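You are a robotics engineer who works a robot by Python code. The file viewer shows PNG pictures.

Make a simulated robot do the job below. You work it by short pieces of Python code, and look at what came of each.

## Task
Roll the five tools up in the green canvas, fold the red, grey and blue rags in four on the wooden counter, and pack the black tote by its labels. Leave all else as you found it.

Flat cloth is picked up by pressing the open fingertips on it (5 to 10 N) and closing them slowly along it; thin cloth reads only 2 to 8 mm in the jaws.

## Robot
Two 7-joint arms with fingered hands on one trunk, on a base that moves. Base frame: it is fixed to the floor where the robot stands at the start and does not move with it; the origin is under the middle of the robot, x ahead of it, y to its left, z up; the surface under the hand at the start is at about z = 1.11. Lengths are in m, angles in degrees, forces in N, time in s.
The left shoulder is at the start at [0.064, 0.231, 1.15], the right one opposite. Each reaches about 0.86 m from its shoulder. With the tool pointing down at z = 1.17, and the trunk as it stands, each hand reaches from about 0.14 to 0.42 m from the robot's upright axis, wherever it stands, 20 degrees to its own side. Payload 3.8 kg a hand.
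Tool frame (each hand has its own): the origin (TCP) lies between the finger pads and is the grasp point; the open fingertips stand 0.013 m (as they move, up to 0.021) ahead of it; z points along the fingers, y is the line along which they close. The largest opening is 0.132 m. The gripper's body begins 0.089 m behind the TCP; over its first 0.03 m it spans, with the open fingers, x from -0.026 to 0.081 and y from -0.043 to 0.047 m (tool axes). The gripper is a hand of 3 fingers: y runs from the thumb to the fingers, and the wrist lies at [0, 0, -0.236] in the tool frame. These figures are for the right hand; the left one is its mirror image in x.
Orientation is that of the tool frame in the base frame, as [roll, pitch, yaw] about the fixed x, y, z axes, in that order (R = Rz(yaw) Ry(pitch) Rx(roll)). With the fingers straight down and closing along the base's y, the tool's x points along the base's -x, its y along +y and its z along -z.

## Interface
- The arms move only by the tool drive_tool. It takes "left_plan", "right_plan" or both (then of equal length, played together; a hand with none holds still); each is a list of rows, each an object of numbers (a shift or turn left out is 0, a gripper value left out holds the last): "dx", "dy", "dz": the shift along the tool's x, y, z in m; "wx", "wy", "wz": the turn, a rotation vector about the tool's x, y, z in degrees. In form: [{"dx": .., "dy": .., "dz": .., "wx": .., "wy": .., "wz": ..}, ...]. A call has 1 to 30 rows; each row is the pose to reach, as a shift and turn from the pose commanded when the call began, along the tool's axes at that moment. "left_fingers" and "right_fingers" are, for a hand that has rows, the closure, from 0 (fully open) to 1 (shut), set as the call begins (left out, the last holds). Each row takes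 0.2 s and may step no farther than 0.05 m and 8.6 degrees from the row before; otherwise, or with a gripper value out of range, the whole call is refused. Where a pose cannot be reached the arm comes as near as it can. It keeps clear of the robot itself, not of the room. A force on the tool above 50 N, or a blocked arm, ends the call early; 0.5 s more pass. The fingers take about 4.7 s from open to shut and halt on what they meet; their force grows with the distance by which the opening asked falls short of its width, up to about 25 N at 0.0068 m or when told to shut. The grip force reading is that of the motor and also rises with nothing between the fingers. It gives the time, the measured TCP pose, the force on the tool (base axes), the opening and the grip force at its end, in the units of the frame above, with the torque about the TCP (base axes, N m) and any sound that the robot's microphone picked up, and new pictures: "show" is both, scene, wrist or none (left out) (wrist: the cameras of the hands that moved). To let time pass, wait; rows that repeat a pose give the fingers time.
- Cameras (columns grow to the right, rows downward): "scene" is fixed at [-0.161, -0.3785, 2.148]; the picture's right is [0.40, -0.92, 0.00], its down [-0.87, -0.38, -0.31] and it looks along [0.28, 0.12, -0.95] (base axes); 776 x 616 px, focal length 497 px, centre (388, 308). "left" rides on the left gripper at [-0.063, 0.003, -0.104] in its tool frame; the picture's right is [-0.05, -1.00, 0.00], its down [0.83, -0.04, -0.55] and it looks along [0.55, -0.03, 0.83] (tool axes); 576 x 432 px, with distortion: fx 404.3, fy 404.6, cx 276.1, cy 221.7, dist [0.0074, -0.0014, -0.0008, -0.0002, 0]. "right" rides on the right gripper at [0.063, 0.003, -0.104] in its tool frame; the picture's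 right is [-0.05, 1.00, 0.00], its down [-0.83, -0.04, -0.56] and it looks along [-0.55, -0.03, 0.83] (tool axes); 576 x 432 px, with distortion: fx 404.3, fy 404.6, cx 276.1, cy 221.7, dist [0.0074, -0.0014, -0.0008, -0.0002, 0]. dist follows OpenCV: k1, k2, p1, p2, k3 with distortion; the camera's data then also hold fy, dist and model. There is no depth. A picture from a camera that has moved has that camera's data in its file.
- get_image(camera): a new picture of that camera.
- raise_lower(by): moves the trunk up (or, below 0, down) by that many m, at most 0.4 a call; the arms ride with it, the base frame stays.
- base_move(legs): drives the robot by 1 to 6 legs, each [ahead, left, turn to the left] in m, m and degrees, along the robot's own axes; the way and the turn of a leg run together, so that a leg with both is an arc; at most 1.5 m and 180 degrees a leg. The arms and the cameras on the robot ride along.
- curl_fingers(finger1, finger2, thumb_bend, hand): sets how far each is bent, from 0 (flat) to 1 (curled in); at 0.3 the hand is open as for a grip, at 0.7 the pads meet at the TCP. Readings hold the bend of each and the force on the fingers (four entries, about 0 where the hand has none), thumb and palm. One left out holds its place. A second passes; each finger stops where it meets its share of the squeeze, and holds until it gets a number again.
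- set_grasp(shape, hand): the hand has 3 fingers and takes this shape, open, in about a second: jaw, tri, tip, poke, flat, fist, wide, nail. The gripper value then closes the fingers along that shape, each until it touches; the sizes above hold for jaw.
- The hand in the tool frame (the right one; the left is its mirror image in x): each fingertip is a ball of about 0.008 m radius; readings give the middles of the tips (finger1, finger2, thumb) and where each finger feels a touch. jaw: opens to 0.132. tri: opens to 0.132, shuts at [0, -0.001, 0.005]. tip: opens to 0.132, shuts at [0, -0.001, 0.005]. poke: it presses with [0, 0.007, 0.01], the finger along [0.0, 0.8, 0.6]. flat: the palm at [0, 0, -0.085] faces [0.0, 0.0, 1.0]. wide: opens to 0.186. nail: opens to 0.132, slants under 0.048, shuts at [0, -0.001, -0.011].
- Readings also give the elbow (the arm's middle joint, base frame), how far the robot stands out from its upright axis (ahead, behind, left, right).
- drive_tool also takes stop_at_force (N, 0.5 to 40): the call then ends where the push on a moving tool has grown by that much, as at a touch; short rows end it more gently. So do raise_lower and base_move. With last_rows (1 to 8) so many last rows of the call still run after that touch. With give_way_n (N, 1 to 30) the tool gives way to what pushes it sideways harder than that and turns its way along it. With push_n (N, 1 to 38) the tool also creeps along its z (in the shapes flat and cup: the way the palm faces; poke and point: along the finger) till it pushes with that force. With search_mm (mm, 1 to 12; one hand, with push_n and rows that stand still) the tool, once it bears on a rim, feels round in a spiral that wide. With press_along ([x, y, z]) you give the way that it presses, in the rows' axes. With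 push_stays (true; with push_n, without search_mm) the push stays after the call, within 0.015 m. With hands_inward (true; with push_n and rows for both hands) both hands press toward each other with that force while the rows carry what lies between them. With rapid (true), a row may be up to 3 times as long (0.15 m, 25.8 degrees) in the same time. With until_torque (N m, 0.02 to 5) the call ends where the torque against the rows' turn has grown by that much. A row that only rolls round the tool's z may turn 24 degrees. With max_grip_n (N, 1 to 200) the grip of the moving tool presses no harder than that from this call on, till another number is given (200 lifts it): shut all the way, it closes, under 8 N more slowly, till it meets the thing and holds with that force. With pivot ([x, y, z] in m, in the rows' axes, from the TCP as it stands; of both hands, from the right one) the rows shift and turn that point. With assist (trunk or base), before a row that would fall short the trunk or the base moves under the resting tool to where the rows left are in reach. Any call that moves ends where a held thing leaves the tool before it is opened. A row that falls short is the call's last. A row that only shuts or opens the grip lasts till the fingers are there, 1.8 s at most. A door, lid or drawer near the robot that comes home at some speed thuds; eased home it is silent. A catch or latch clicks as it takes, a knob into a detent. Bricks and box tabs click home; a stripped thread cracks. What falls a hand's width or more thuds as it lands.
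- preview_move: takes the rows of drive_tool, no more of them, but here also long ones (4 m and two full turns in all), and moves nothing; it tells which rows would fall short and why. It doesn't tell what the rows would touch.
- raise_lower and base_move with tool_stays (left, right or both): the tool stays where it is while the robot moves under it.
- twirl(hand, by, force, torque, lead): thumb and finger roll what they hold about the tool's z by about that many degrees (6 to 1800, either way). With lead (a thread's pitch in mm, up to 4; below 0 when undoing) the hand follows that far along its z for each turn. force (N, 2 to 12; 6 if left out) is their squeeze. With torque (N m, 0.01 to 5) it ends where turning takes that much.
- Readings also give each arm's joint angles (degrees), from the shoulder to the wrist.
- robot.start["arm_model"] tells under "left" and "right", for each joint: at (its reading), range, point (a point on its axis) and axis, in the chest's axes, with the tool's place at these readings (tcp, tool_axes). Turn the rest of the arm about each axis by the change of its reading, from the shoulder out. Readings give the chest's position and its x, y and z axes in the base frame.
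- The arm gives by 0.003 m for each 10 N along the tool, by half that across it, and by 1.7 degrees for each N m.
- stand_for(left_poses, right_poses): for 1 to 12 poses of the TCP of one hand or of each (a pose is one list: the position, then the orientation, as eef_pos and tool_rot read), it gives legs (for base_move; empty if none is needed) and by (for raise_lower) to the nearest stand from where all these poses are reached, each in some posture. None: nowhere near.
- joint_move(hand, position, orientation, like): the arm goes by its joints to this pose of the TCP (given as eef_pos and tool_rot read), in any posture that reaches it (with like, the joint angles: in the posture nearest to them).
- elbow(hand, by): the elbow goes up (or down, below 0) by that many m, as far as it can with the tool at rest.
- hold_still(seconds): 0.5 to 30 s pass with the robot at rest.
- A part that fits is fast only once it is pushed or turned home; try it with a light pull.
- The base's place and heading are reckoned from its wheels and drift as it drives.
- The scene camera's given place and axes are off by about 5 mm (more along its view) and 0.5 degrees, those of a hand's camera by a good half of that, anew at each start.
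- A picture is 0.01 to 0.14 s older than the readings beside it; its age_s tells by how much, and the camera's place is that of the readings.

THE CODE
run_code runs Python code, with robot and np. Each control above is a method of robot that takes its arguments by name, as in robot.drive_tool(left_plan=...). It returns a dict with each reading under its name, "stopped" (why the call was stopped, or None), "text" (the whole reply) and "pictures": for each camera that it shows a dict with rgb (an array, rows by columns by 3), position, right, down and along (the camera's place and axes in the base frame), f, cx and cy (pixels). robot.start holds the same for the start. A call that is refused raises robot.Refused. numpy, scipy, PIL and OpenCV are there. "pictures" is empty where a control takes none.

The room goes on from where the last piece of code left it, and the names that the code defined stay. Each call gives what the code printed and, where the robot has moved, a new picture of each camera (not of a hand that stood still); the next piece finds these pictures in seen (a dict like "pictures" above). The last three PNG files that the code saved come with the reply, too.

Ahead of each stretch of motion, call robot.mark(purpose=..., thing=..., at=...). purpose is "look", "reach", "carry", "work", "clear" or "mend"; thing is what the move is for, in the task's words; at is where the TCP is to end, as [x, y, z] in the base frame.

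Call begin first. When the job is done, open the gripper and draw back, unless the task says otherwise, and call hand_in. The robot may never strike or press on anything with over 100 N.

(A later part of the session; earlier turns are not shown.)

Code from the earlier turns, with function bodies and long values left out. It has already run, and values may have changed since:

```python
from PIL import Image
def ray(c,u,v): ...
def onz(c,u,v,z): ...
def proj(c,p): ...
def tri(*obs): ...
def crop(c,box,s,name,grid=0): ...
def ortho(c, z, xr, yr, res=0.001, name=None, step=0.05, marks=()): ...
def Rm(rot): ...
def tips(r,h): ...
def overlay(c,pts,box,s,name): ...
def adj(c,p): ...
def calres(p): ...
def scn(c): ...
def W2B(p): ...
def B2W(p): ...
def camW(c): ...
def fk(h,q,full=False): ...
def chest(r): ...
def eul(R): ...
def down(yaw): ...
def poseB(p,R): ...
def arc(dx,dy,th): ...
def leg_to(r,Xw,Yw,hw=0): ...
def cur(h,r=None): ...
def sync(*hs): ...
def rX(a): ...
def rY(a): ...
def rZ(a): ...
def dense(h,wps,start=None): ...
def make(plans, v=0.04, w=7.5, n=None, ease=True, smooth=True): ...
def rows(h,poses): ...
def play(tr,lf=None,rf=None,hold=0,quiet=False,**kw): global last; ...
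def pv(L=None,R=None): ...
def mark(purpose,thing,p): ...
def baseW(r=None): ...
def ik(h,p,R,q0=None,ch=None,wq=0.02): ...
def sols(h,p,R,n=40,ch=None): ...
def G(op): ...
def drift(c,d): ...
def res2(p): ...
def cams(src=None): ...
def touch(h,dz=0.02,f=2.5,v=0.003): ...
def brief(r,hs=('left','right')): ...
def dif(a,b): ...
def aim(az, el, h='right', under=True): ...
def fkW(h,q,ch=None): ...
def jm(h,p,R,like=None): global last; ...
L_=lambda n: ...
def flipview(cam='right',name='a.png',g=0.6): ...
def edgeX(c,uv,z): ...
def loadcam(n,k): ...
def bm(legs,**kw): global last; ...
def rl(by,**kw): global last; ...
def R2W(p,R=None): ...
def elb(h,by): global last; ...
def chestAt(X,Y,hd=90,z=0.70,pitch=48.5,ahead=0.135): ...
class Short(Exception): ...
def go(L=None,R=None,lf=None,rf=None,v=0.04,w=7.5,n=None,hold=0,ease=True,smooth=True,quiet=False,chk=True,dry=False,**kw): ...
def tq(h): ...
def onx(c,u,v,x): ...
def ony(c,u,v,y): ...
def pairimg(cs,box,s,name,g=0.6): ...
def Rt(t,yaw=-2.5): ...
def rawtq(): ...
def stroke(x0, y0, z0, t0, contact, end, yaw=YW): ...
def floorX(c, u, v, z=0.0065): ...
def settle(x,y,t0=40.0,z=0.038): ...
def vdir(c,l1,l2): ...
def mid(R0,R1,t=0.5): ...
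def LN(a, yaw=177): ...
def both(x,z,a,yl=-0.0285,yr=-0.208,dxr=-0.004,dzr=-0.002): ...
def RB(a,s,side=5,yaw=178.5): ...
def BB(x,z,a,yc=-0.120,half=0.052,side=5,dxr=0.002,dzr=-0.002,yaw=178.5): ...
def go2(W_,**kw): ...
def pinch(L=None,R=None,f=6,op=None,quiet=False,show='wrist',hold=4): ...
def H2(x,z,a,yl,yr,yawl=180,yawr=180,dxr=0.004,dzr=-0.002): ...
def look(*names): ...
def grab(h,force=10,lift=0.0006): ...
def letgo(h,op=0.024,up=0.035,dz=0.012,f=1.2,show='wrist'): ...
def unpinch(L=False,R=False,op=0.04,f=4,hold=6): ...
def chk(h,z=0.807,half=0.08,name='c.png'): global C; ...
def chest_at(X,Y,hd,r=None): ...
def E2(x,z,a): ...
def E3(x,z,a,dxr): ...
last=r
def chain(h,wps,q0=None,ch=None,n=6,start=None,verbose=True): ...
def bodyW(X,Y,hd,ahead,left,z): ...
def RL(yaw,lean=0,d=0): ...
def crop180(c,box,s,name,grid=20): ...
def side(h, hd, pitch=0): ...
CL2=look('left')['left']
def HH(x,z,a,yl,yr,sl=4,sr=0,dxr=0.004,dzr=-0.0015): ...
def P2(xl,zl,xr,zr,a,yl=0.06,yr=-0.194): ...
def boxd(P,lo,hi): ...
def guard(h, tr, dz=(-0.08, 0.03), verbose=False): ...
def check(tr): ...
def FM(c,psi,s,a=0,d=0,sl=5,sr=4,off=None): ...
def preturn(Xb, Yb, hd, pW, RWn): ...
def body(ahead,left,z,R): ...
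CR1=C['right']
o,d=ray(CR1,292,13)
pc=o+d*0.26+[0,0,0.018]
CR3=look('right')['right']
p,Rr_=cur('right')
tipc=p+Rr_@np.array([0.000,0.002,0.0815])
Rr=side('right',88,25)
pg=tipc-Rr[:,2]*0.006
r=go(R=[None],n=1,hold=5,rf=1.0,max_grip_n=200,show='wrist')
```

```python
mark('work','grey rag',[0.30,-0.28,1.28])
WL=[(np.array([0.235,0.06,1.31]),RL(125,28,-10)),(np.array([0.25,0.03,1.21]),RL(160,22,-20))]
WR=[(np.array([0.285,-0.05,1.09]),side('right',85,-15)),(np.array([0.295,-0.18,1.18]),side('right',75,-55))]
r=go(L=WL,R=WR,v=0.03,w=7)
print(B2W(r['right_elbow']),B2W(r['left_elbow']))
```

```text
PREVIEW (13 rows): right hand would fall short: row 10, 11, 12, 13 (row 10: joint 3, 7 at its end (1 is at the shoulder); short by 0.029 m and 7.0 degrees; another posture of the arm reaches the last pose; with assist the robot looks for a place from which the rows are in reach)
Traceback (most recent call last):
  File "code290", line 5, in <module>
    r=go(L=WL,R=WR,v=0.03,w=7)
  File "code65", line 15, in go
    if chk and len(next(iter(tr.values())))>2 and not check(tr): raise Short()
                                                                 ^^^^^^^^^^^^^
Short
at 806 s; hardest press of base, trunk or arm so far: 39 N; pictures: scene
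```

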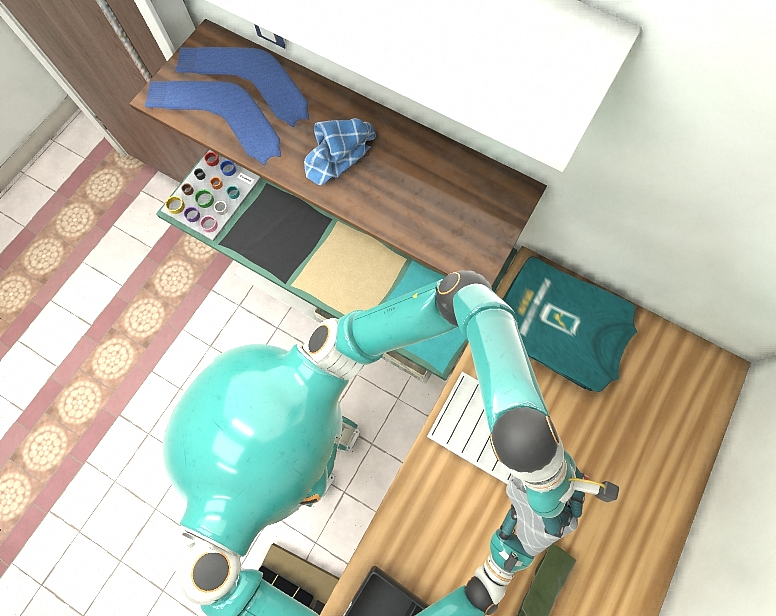

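```python
for h1,p1,h2,p2 in [(55,0,45,-50),(48,-5,40,-50),(45,5,35,-45),(60,-10,50,-55)]:
    WR=[(np.array([0.28,-0.05,1.09]),side('right',h1,p1)),(np.array([0.295,-0.18,1.18]),side('right',h2,p2)),(np.array([0.30,-0.28,1.29]),RL(135,20,5))]
    print(h1,p1,h2,p2); go(R=WR,v=0.03,w=7,dry=True); chain('right',WR)
```

```text
55 0 45 -50
dry True 20
[ 0.28 -0.05  1.09] err 0.0 [  72.   45.  -41.  111. -145.   24.  123.] marg 19.0 elbow [ 0.02 -0.5   1.  ] wrist [ 0.14 -0.24  1.09]
[ 0.295 -0.18   1.18 ] err 0.0 [111.  58. -47.  89. -89.  81. 104.] marg 34.0 elbow [ 0.04 -0.5   1.21] wrist [ 0.19 -0.29  1.36]
[ 0.3  -0.28  1.29] err 0.0 [137.  47. -60.  49. -94. 112.  78.] marg 3.0 elbow [ 0.03 -0.41  1.32] wrist [ 0.22 -0.29  1.51]
48 -5 40 -50
dry True 20
[ 0.28 -0.05  1.09] err 0.0 [  72.   41.  -38.  115. -152.   40.  128.] marg 12.0 elbow [ 0.02 -0.48  0.99] wrist [ 0.12 -0.22  1.11]
[ 0.295 -0.18   1.18 ] err 0.0 [107.  53. -39.  91. -98.  88. 110.] marg 27.0 elbow [ 0.05 -0.48  1.19] wrist [ 0.18 -0.28  1.36]
[ 0.3  -0.28  1.29] err 0.0 [137.  46. -58.  49. -95. 113.  78.] marg 2.0 elbow [ 0.03 -0.41  1.32] wrist [ 0.22 -0.29  1.51]
45 5 35 -45
GUARD right {'tote': (-0.003, 7, array([-0.02, -0.42,  0.91]))}
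dry False 21
[ 0.28 -0.05  1.09] err 0.0 [  59.   27.  -28.  115. -161.   36.  116.] marg 3.0 elbow [-0.02 -0.43  0.91] wrist [ 0.11 -0.22  1.07]
[ 0.295 -0.18   1.18 ] err 0.0 [  98.   45.  -23.   97. -113.   97.  114.] marg 18.0 elbow [ 0.06 -0.46  1.13] wrist [ 0.16 -0.28  1.35]
[ 0.3  -0.28  1.29] err 0.0 [137.  46. -58.  49. -95. 113.  78.] marg 2.0 elbow [ 0.03 -0.41  1.32] wrist [ 0.22 -0.29  1.51]
60 -10 50 -55
dry True 20
[ 0.28 -0.05  1.09] err 0.0 [  95.   58.  -66.  108. -132.   15.  132.] marg 32.0 elbow [ 0.03 -0.52  1.12] wrist [ 0.16 -0.25  1.13]
[ 0.295 -0.18   1.18 ] err 0.0 [127.  61. -72.  83. -71.  73.  93.] marg 42.0 elbow [ 0.02 -0.49  1.27] wrist [ 0.21 -0.28  1.37]
[ 0.3  -0.28  1.29] err 0.0 [145.  49. -81.  49. -77. 104.  78.] marg 11.0 elbow [ 0.   -0.41  1.35] wrist [ 0.22 -0.29  1.51]
at 806 s; hardest press of base, trunk or arm so far: 39 N; pictures: scene
```

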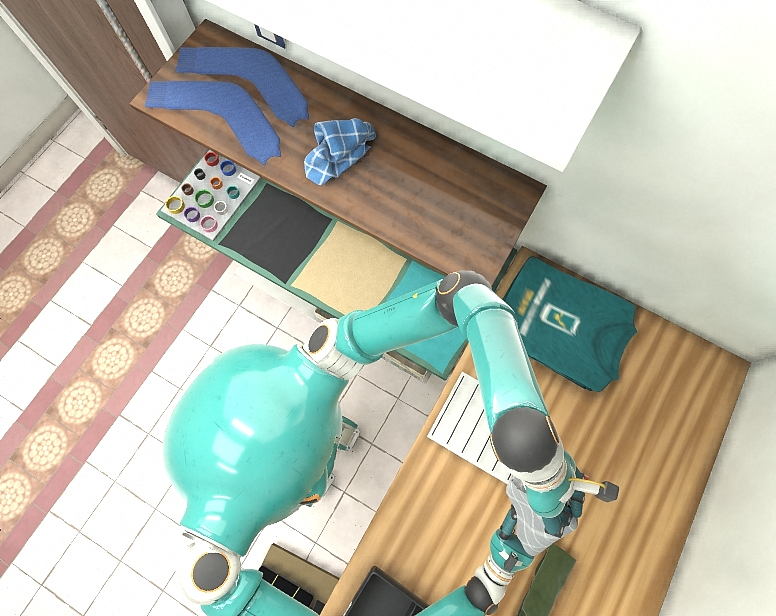

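```python
WR=[(np.array([0.28,-0.05,1.09]),side('right',60,-10)),(np.array([0.295,-0.18,1.18]),side('right',50,-55))]
r=go(L=WL,R=WR,v=0.03,w=7)
print(B2W(r['right_elbow']),B2W(r['left_elbow']))
if not r['bad']:
    r=go(L=[np.array([0.245,0.015,1.19])],R=[(np.array([0.297,-0.205,1.21]),side('right',48,-62))],n=4,ease=False,lf=G(0.055),quiet=True)
    WL=[(np.array([0.215,-0.03,1.15]),RL(200,45,-35)),(np.array([0.185,-0.125,1.09]),side('left',-48,-14))]
    WR=[(np.array([0.30,-0.255,1.265]),RL(136,23,20)),(np.array([0.30,-0.285,1.30]),RL(135,20,5))]
    mark('reach','grey rag',[0.27,-0.24,1.06])
    r=go(L=WL,R=WR,v=0.03,w=7,hold=4)
    print(B2W(r['right_elbow']),B2W(r['left_elbow']))
    C=look(); CL1=C['left']; CR=C['right']
    crop180(CL1,(100,0,476,432),2.3,'a.png')
```

```text
t=809.5 hardest press of base, trunk or arm so far: 39 N
  L p=[0.2488 0.0293 1.2099] z=[ 0.35 -0.13 -0.93] y=[-0.87  0.32 -0.37] F=[0.2 0.2 0. ] open=0.0000 grip=25.1 ff=[0.1, 0.0, 0.0, 0.0, 0.0] q=[144, 66, -89, 86, -68, 87, 33]
  R p=[ 0.2944 -0.1801  1.1803] z=[ 0.37  0.44 -0.82] y=[-0.77  0.64  0.  ] F=[ 0.8  0.6 -2.2] open=0.0000 grip=24.9 ff=[0.0, 0.1, 0.0, 0.0, 0.0] q=[132, 62, -82, 83, -66, 68, 92]
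[ 0.0071 -0.4917  1.2921] [-0.0186  0.2746  1.334 ]
t=815.8 hardest press of base, trunk or arm so far: 39 N
  L p=[ 0.1844 -0.1258  1.0908] z=[ 0.65 -0.72 -0.24] y=[-0.74 -0.67  0.  ] F=[-0.3  0.4  0.5] open=0.0553 grip=0.0 ff=[0.0, 0.0, 0.0, 0.0, 0.0] q=[98, 70, -68, 138, -159, 44, 170]
  R p=[ 0.2991 -0.285   1.3   ] z=[ 0.34  0.03 -0.94] y=[-0.67  0.71 -0.22] F=[ 0.2  0.6 -1.9] open=0.0000 grip=24.8 ff=[0.0, 0.0, 0.1, 0.0, 0.0] q=[149, 49, -89, 46, -72, 102, 75]
[-0.0039 -0.4071  1.3599] [0.0077 0.3424 1.1608]
at 817 s; hardest press of base, trunk or arm so far: 39 N; pictures: scene, right, left, a.png
```

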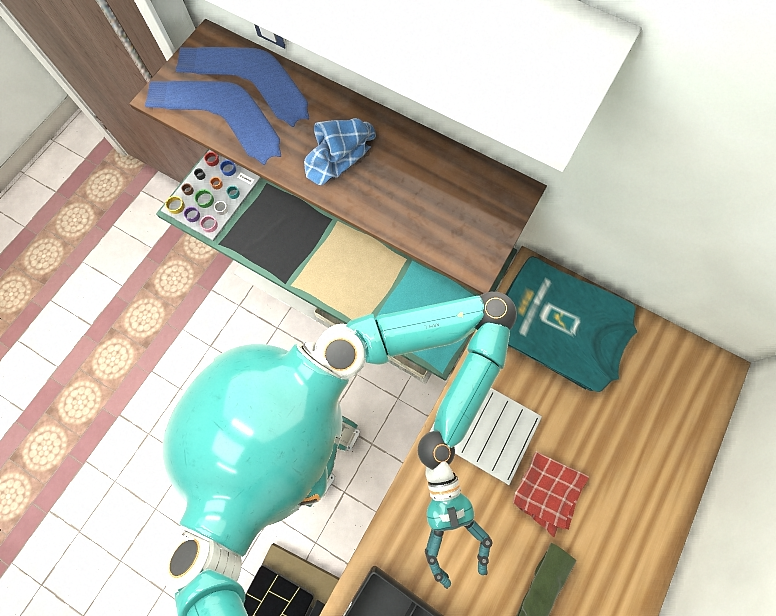

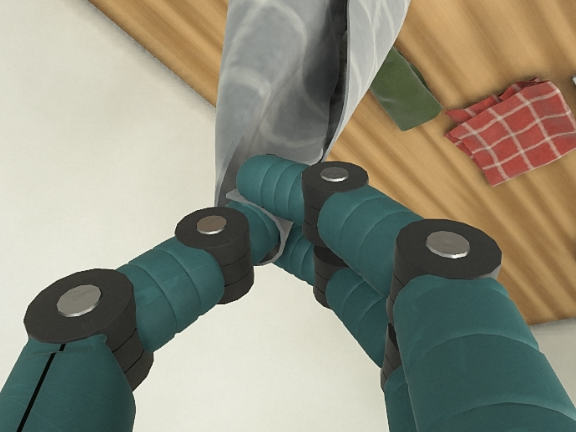

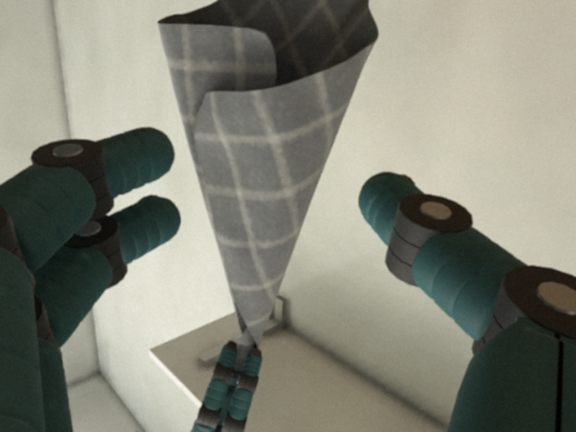

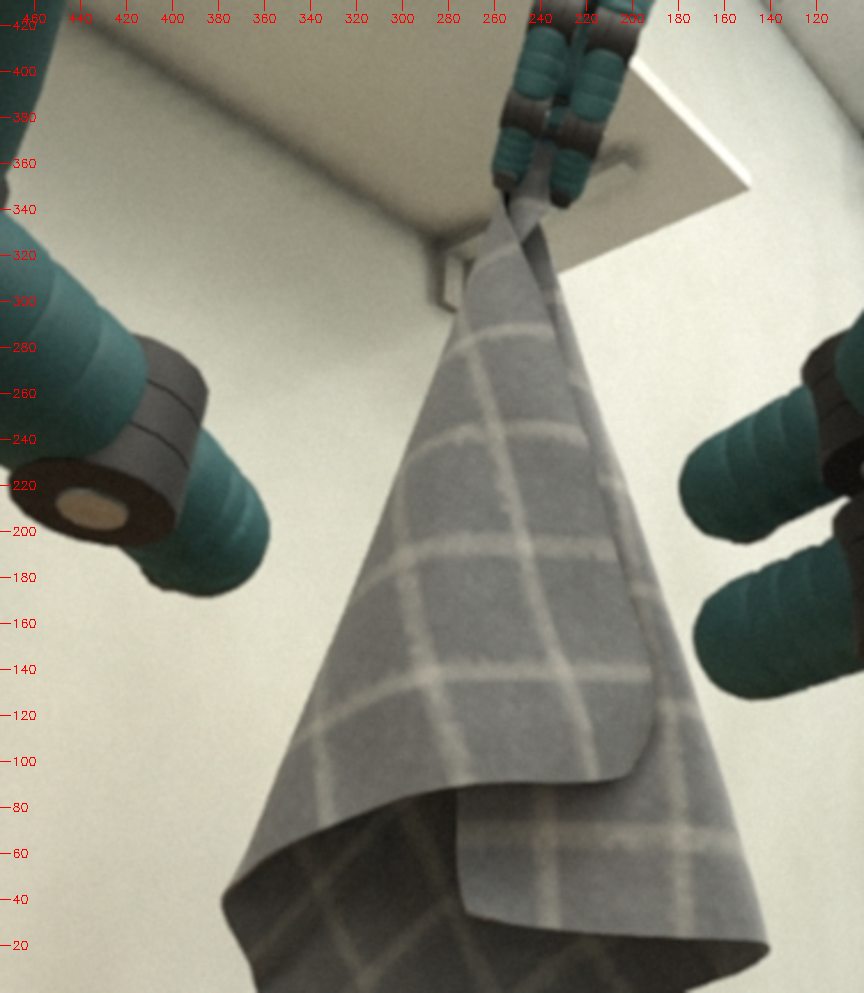

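```python
g=cur('right')[0]; o,d=ray(CL1,196,96)
for t in (0.18,0.20,0.22,0.24,0.26): P=o+d*t; print(t,P.round(3),np.linalg.norm(P-g).round(3),proj(CR,P).round(0))
```

```text
0.18 [ 0.2   -0.194  1.064] 0.272 [583. -70.]
0.2 [ 0.21  -0.21   1.065] 0.262 [550. -78.]
0.22 [ 0.221 -0.227  1.066] 0.253 [517. -85.]
0.24 [ 0.232 -0.244  1.068] 0.245 [483. -92.]
0.26 [ 0.242 -0.261  1.069] 0.24 [ 450. -100.]
at 817 s; hardest press of base, trunk or arm so far: 39 N; pictures: none, as the robot has not moved
```

```python
WR=[(np.array([0.30,-0.285,1.30]),RL(95,18,0)),(np.array([0.30,-0.285,1.30]),RL(52,18,-15))]
Rl=side('left',-32,-14); tipg=np.array([0.326,-0.22,1.07])
WL=[(np.array([0.20,-0.165,1.10]),side('left',-44,-14)),(tipg-Rl[:,2]*0.13,Rl)]
r=go(L=WL,R=WR,lf=G(0.042),v=0.025,w=6,hold=5)
print(B2W(r['left_elbow']))
C=look(); CL1=C['left']; CR=C['right']
crop180(CL1,(100,0,476,432),2.3,'a.png')
```

```text
t=824.3 hardest press of base, trunk or arm so far: 39 N
  L p=[ 0.2182 -0.1537  1.1023] z=[ 0.82 -0.51 -0.24] y=[-0.53 -0.85  0.  ] F=[-0.3  0.4  0.3] open=0.0403 grip=0.1 ff=[0.0, 0.0, 0.0, 0.1, 0.0] q=[85, 44, -48, 132, -161, 78, 155]
  R p=[ 0.299 -0.285  1.3  ] z=[ 0.3  -0.08 -0.95] y=[0.6  0.79 0.12] F=[ 0.1  0.5 -2.3] open=0.0000 grip=25.1 ff=[0.0, 0.1, 0.1, 0.1, 0.0] q=[151, 42, -97, 38, -70, 106, 153]
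[0.0595 0.2447 1.054 ]
at 826 s; hardest press of base, trunk or arm so far: 39 N; pictures: scene, right, left, a.png
```

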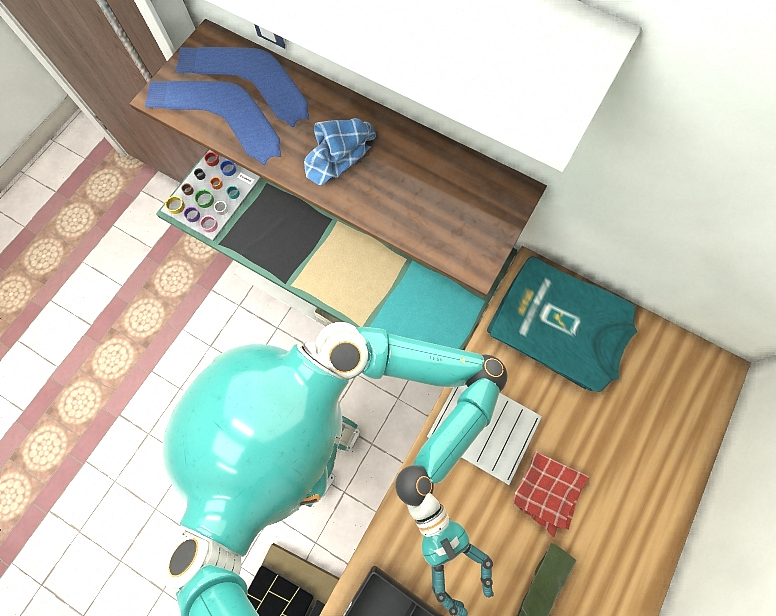

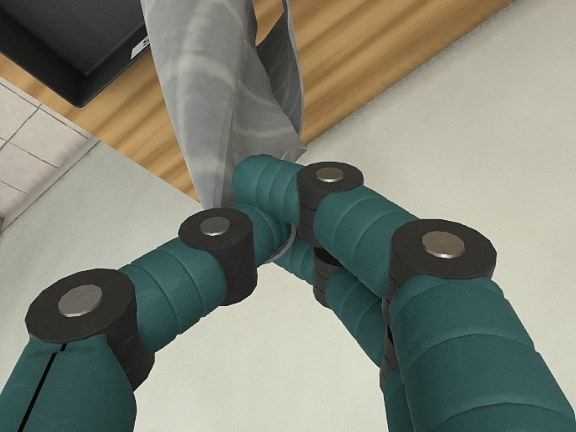

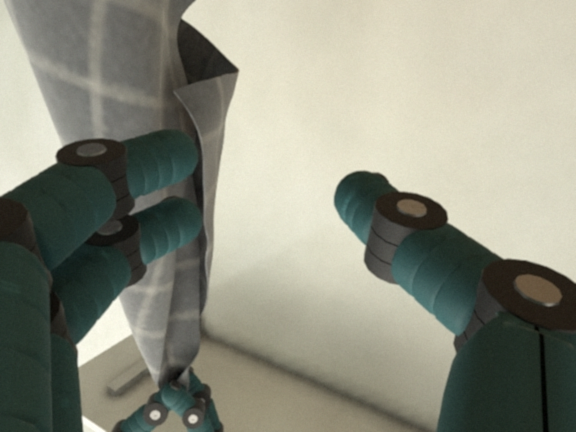

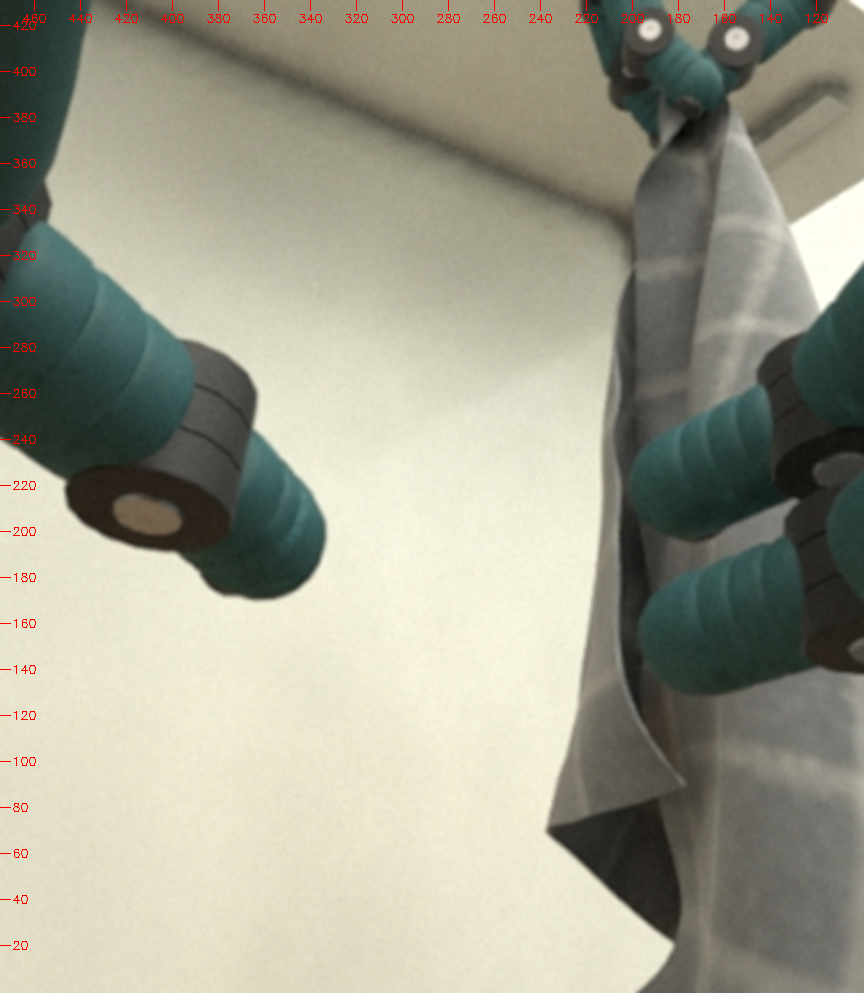

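```python
g=cur('right')[0]; o,d=ray(CL1,177,90)
for t in (0.18,0.20,0.22,0.24): P=o+d*t; print(t,P.round(3),np.linalg.norm(P-g).round(3))
tip=o+d*0.205
Rl=side('left',-26,-12)
r=go(L=[(tip-Rl[:,2]*0.055+[0,0,0.012],Rl)],v=0.02,w=4,hold=2); print(B2W(r['left_elbow']))
CL2=look('left')['left']
crop180(CL2,(130,20,430,320),3,'a.png',grid=10)
crop180(CL1,(150,10,260,170),5.5,'b.png',grid=10)
```

```text
0.18 [ 0.247 -0.22   1.074] 0.241
0.2 [ 0.261 -0.234  1.075] 0.234
0.22 [ 0.275 -0.248  1.076] 0.229
0.24 [ 0.29  -0.262  1.076] 0.225
PREVIEW (5 rows): left hand would fall short: row 4, 5 (row 4: joint 5, 7 at its end (1 is at the shoulder); short by 0.014 m and 2.0 degrees; another posture of the arm reaches the last pose; with assist the robot looks for a place from which the rows are in reach)
Traceback (most recent call last):
  File "code295", line 6, in <module>
    r=go(L=[(tip-Rl[:,2]*0.055+[0,0,0.012],Rl)],v=0.02,w=4,hold=2); print(B2W(r['left_elbow']))
  File "code65", line 15, in go
    if chk and len(next(iter(tr.values())))>2 and not check(tr): raise Short()
                                                                 ^^^^^^^^^^^^^
Short
at 826 s; hardest press of base, trunk or arm so far: 39 N; pictures: scene
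```

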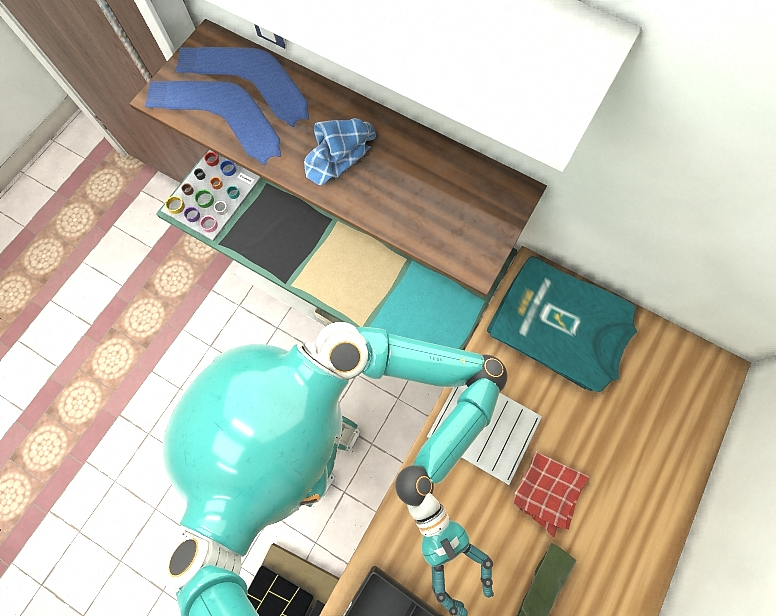

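```python
tip=o+d*0.19
for hd,pt,sh in [(-26,-15,(0.0,0.05)),(-26,-15,(0.0,0.09)),(-20,-18,(0.0,0.09)),(-26,-20,(0,0.04)),(-15,-20,(0.02,0.12))]:
    Rl=side('left',hd,pt); t2=tip+[sh[0],sh[1],0.012]
    print(hd,pt,sh); go(L=[(t2-Rl[:,2]*0.055,Rl),(t2+Rl[:,2]*0.02,Rl)],R=[g+[sh[0],sh[1],0],None],v=0.02,w=4,dry=True)
```

```text
-26 -15 (0.0, 0.05)
dry True 8
-26 -15 (0.0, 0.09)
dry True 10
-20 -18 (0.0, 0.09)
dry True 10
-26 -20 (0, 0.04)
dry True 8
-15 -20 (0.02, 0.12)
PREVIEW (12 rows): right hand would fall short: row 3, 4, 5, 6, 7, 8, 9, 10, 11, 12 (row 3: the arm is stretched; short by 0.008 m and 0.0 degrees; no clear posture reaches the last pose from here; it does with the base 0.1 m ahead and 0.0 to the left; it does with the tool turned by [-21.0, -20.0, 9.0] degrees about the base axes; with assist the
dry False 12
at 826 s; hardest press of base, trunk or arm so far: 39 N; pictures: scene
```

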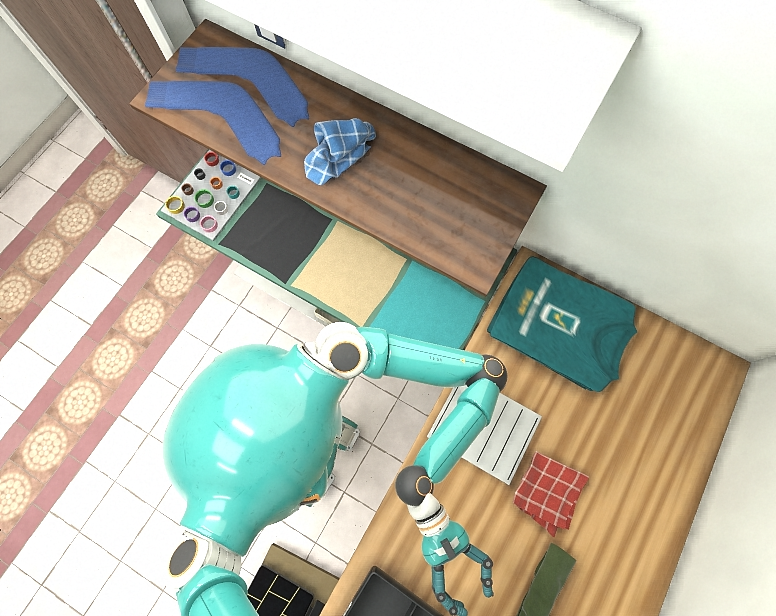

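```python
sh=np.array([0.005,0.07,0]); Rl=side('left',-24,-16); t2=tip+sh+[0,0,0.012]
r=go(L=[(t2-Rl[:,2]*0.07,Rl)],R=[g+sh],v=0.015,w=4,hold=5); print(B2W(r['left_elbow']))
C=look(); CL2=C['left']; CR=C['right']
crop180(CL2,(130,20,430,320),3,'a.png',grid=10)
crop180(CL1,(150,10,260,170),5.5,'b.png',grid=10)
```

```text
t=828.6 hardest press of base, trunk or arm so far: 39 N
  L p=[ 0.1972 -0.1302  1.1064] z=[ 0.88 -0.39 -0.27] y=[-0.41 -0.91 -0.  ] F=[-0.2  0.3  0.3] open=0.0403 grip=0.1 ff=[0.1, 0.1, 0.0, 0.1, 0.0] q=[88, 41, -48, 138, -162, 94, 159]
  R p=[ 0.3032 -0.2151  1.2995] z=[ 0.3  -0.08 -0.95] y=[0.6  0.79 0.12] F=[ 0.3  0.3 -2.1] open=0.0000 grip=25.5 ff=[0.0, 0.0, 0.0, 0.1, 0.0] q=[151, 28, -97, 20, -70, 108, 150]
[0.0675 0.2287 1.059 ]
at 830 s; hardest press of base, trunk or arm so far: 39 N; pictures: scene, right, left, a.png, b.png
```

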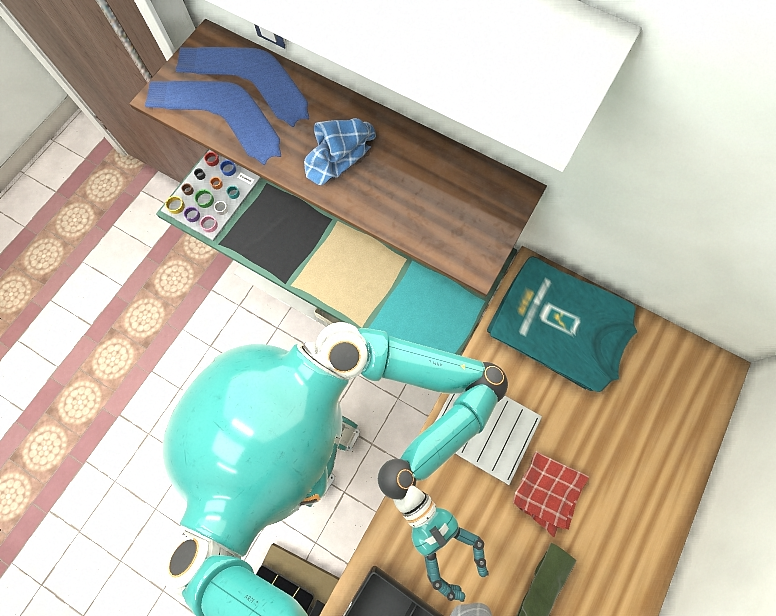

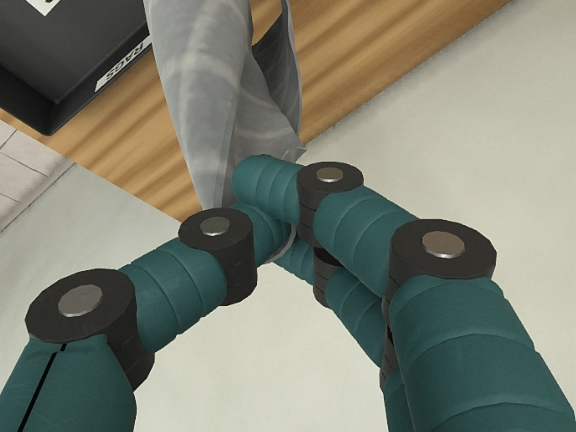

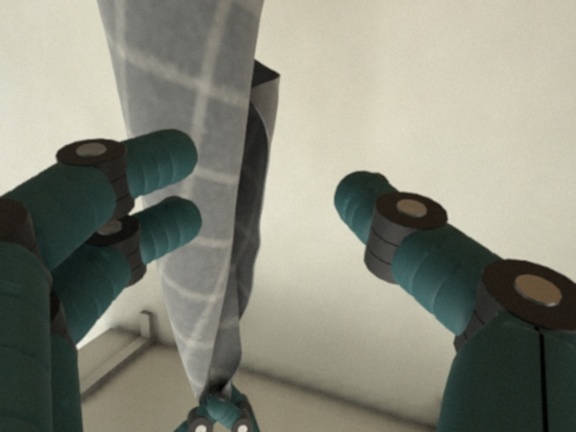

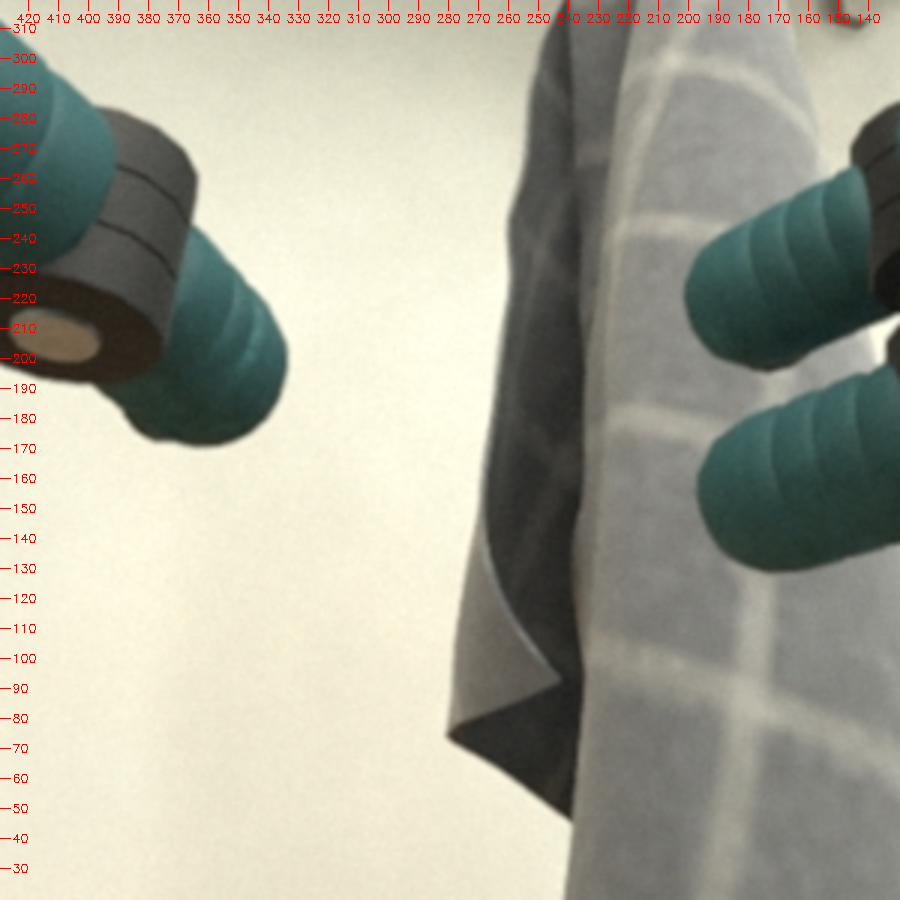

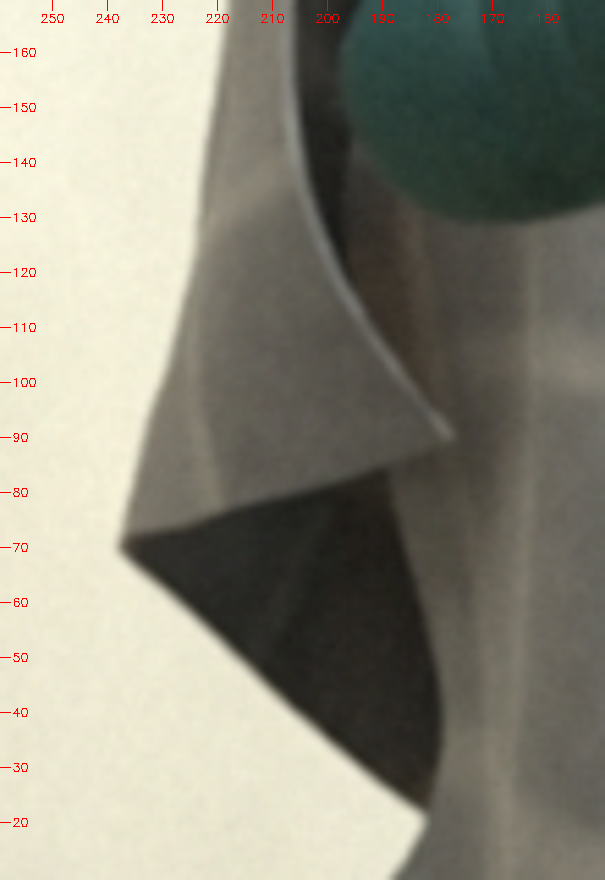

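```python
dsh=cur('right')[0]-g; CL1s=dict(CL1); CL1s['position']=CL1['position']+dsh
p,Rl_=cur('left')
for nm,a,b in [('tip',(177,90),(242.5,93)),('bottom stripe',(220,77),(278,76)),('edge stripe',(205.5,138),(268,140)),('body cross',(163,103),(228,101)),('body cross2',(97,68),(178,86))]:
    P,e=tri((CL1s,*a),(CL2,*b)); print(nm,P.round(4),round(e[0],4),(Rl_.T@(P-p)).round(4),np.linalg.norm(P-cur('right')[0]).round(3))
```

```text
tip [ 0.2948 -0.1932  1.0764] 0.0005 [0.0024 0.018  0.1186] 0.224
bottom stripe [ 0.3192 -0.1828  1.0674] 0.0007 [-0.0014 -0.0013  0.1385] 0.235
edge stripe [ 0.3038 -0.1807  1.1017] 0.0002 [0.0275 0.003  0.1147] 0.201
body cross [ 0.2892 -0.1988  1.0823] 0.0009 [0.0073 0.0254 0.1143] 0.218
body cross2 [ 0.2556 -0.2068  1.0709] 0.0041 [-0.0111  0.0464  0.0909] 0.234
at 830 s; hardest press of base, trunk or arm so far: 39 N; pictures: none, as the robot has not moved
```

```python
E0=p+Rl_@np.array([0.0275,0.003,0.115]); Rl=side('left',-31,-14)
pa=E0+Rl@np.array([0.004,-0.006,-0.024])
r=go(L=[(pa,Rl)],lf=G(0.022),v=0.018,w=3,hold=3); print(B2W(r['left_elbow']))
CL3=look('left')['left']; crop180(CL3,(150,40,400,300),3.5,'a.png',grid=10)
```

```text
t=833.3 hardest press of base, trunk or arm so far: 39 N
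  L p=[ 0.2878 -0.1649  1.1123] z=[ 0.83 -0.5  -0.24] y=[-0.52 -0.86  0.  ] F=[-0.3  0.5  0.3] open=0.0222 grip=0.0 ff=[0.0, 0.0, 0.1, 0.0, 0.1] q=[88, 42, -48, 118, -159, 68, 150]
[0.0662 0.2326 1.0632]
at 834 s; hardest press of base, trunk or arm so far: 39 N; pictures: scene, left, a.png
```

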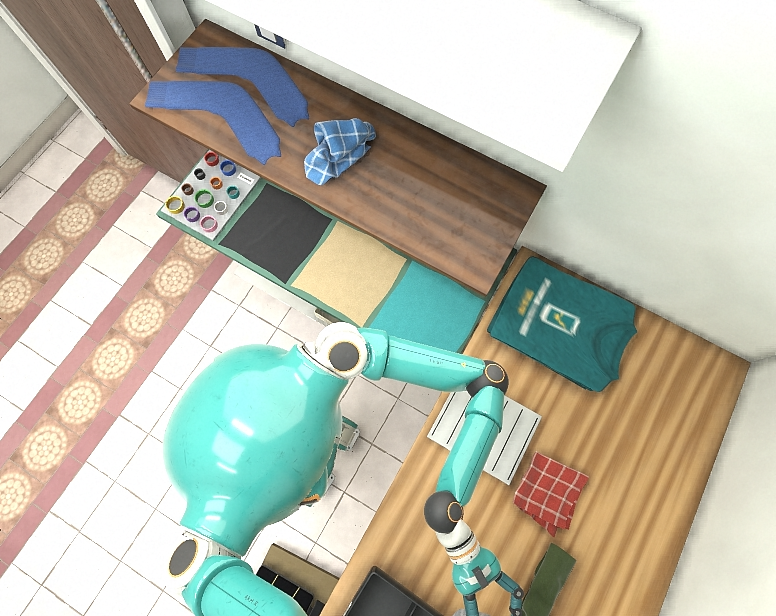

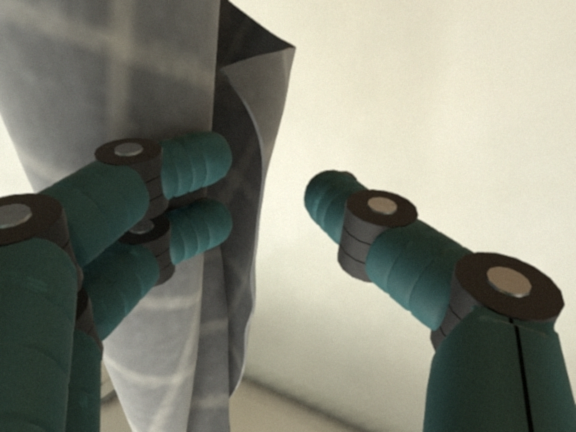

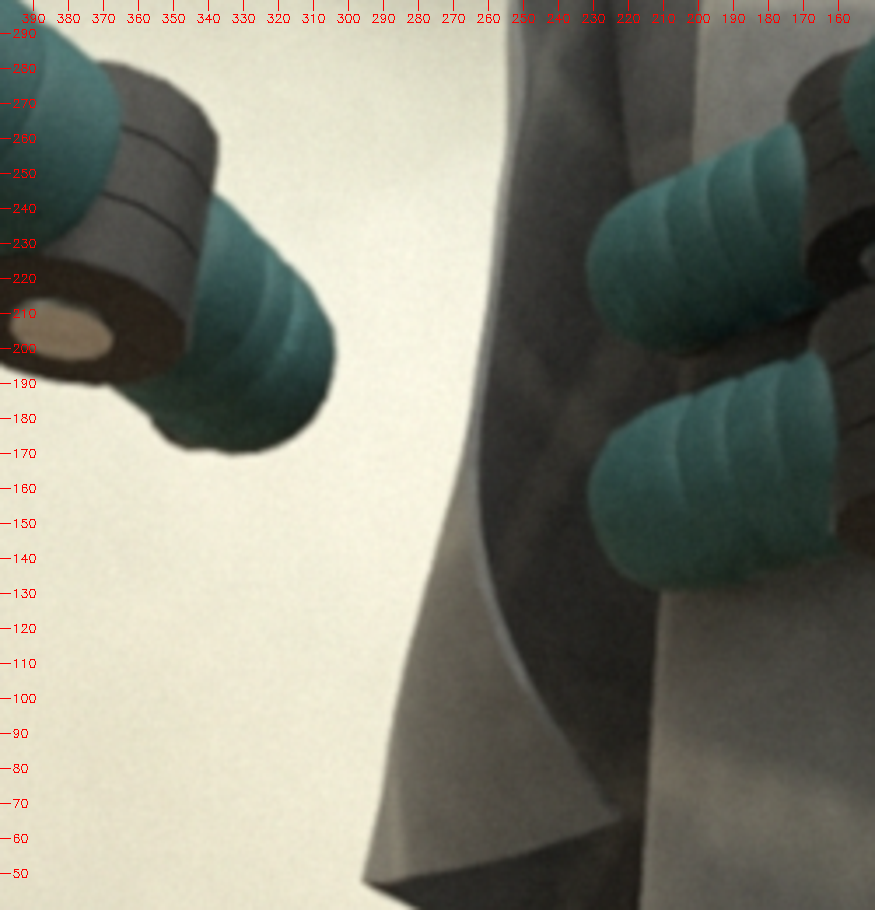

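```python
p,Rl_=cur('left')
print('expected tip px',proj(CL3,np.array([0.2948,-0.1932,1.0764])),'bottom',proj(CL3,np.array([0.3192,-0.1828,1.0674])),'edge',proj(CL3,E0))
P,e=tri((CL2,242.5,93),(CL3,222,66)); print(P,e,Rl_.T@(P-p))
r=go(L=[p+Rl_@np.array([-0.007,0.0,0.03])],v=0.01,hold=2)
CL4=look('left')['left']; crop180(CL4,(150,40,400,300),3.5,'a.png',grid=10)
```

```text
expected tip px [215.4377  73.1221] bottom [283.379   49.0248] edge [261.0155 153.8298]
[ 0.3029 -0.1971  1.0755] [0.001482189610776326, 0.0014821896107763556] [-0.0285  0.0197  0.0376]
t=836.3 hardest press of base, trunk or arm so far: 39 N
  L p=[ 0.3112 -0.1802  1.099 ] z=[ 0.83 -0.5  -0.24] y=[-0.52 -0.86  0.  ] F=[-0.4  0.5  0.3] open=0.0222 grip=0.1 ff=[0.0, 0.0, 0.0, 0.0, 0.1] q=[88, 39, -49, 112, -161, 65, 149]
at 837 s; hardest press of base, trunk or arm so far: 39 N; pictures: scene, left, a.png
```

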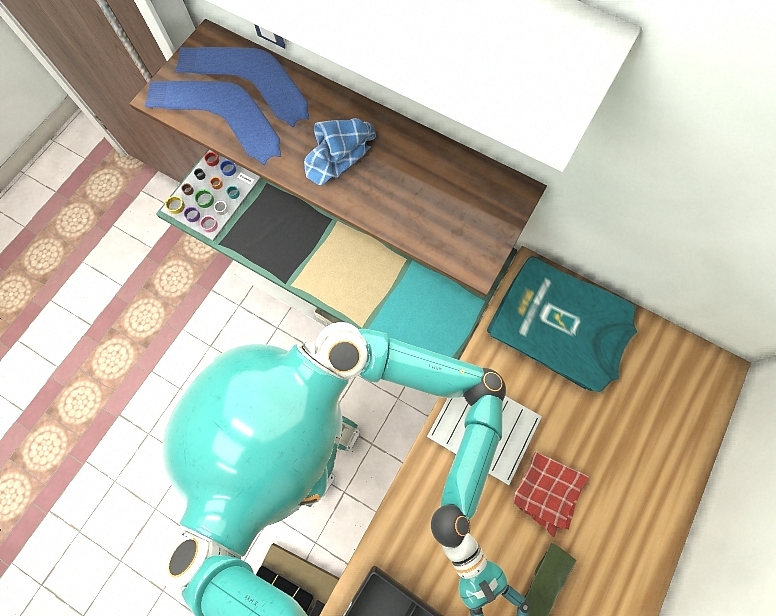

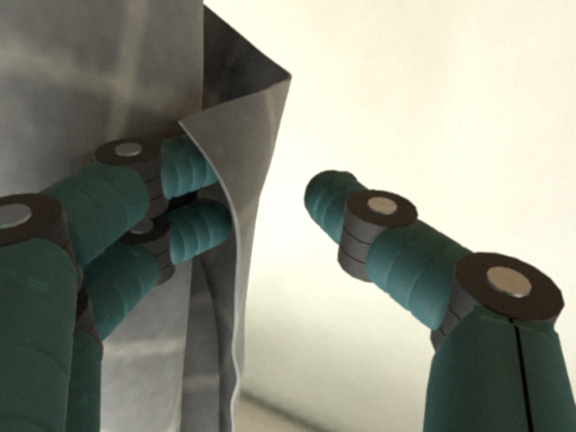

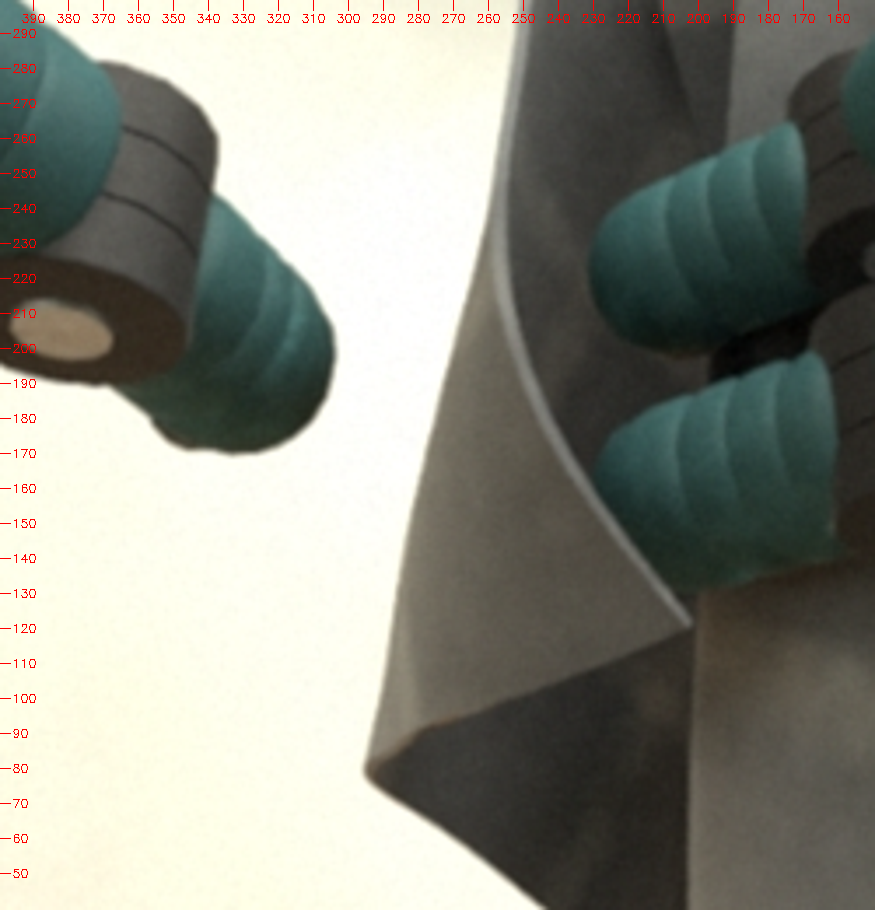

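```python
p,Rl_=cur('left'); P,e=tri((CL3,222,66),(CL4,202,121)); print(P,e,Rl_.T@(P-p))
P,e=tri((CL3,284,52),(CL4,280,91)); print(P,e,Rl_.T@(P-p))
r=go(L=[p+Rl_@np.array([-0.001,0.001,0.009])],n=2,ease=False,quiet=True)
r=go(L=[None],n=1,hold=4,lf=1.0,max_grip_n=200,show='wrist'); print(last['left_fingertips'])
```

```text
[ 0.2811 -0.1813  1.0741] [0.0010911032831248842, 0.0010911032831250043] [-0.0303  0.0166 -0.0185]
[ 0.324  -0.1865  1.068 ] [0.0011444742664434458, 0.0011444742664434417] [-0.0267 -0.0012  0.0213]
t=841.1 hardest press of base, trunk or arm so far: 39 N
  L p=[ 0.3176 -0.1858  1.097 ] z=[ 0.83 -0.5  -0.24] y=[-0.52 -0.86  0.  ] F=[-0.3  0.2  0.5] open=0.0000 grip=24.6 ff=[0.0, 0.0, 0.1, 0.0, 0.0] q=[89, 38, -50, 110, -161, 64, 149]
[[-0.012, 0.0024, 0.0052], [0.0122, 0.0028, 0.0051], [-0.0001, -0.0037, 0.0039]]
at 841 s; hardest press of base, trunk or arm so far: 39 N; pictures: scene, left
```

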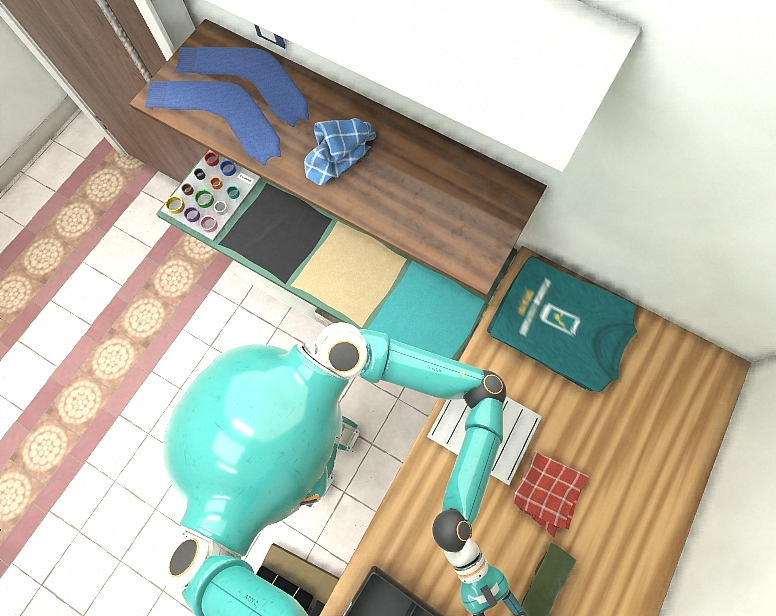

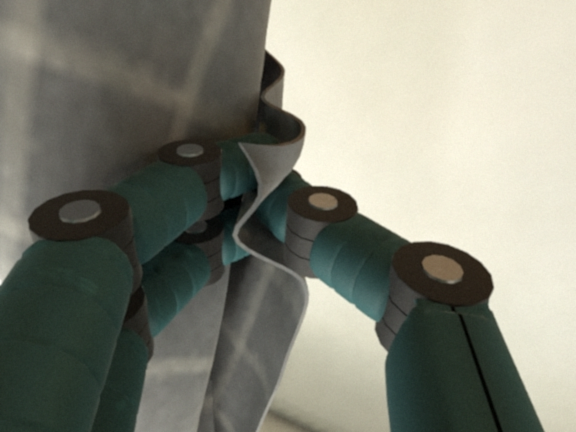

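```python
WL=[(np.array([0.265,-0.085,1.11]),side('left',-52,-50)),(np.array([0.19,0.022,1.10]),RB(5,1,3,180))]
WR=[(np.array([0.27,-0.215,1.25]),RL(115,16,-5)),(np.array([0.195,-0.18,1.10]),RB(5,-1,0,180))]
mark('work','grey rag',WL[1][0])
r=go(L=WL,R=WR,v=0.025,w=7,hold=3,show='wrist')
print(B2W(r['right_elbow']),B2W(r['left_elbow']))
C=look(); crop(C['scene'],(410,470,550,616),6,'a.png',grid=10)
```

```text
t=846.1 hardest press of base, trunk or arm so far: 39 N
  L p=[0.1893 0.0217 1.1011] z=[ 0.09 -0.06 -0.99] y=[-1.   -0.   -0.09] F=[0.5 0.3 0.1] open=0.0000 grip=24.5 ff=[0.0, 0.0, 0.0, 0.0, 0.0] q=[117, 62, -61, 97, -75, 103, 66]
  R p=[ 0.1943 -0.1795  1.0999] z=[ 0.08  0.   -1.  ] y=[-1.   -0.   -0.08] F=[-0.2  0.6 -1.9] open=0.0000 grip=25.1 ff=[0.0, 0.0, 0.0, 0.0, 0.2] q=[134, 52, -84, 89, -67, 93, 66]
[ 0.0311 -0.4393  1.2949] [0.0349 0.2832 1.2348]
at 848 s; hardest press of base, trunk or arm so far: 39 N; pictures: scene, right, left, a.png
```

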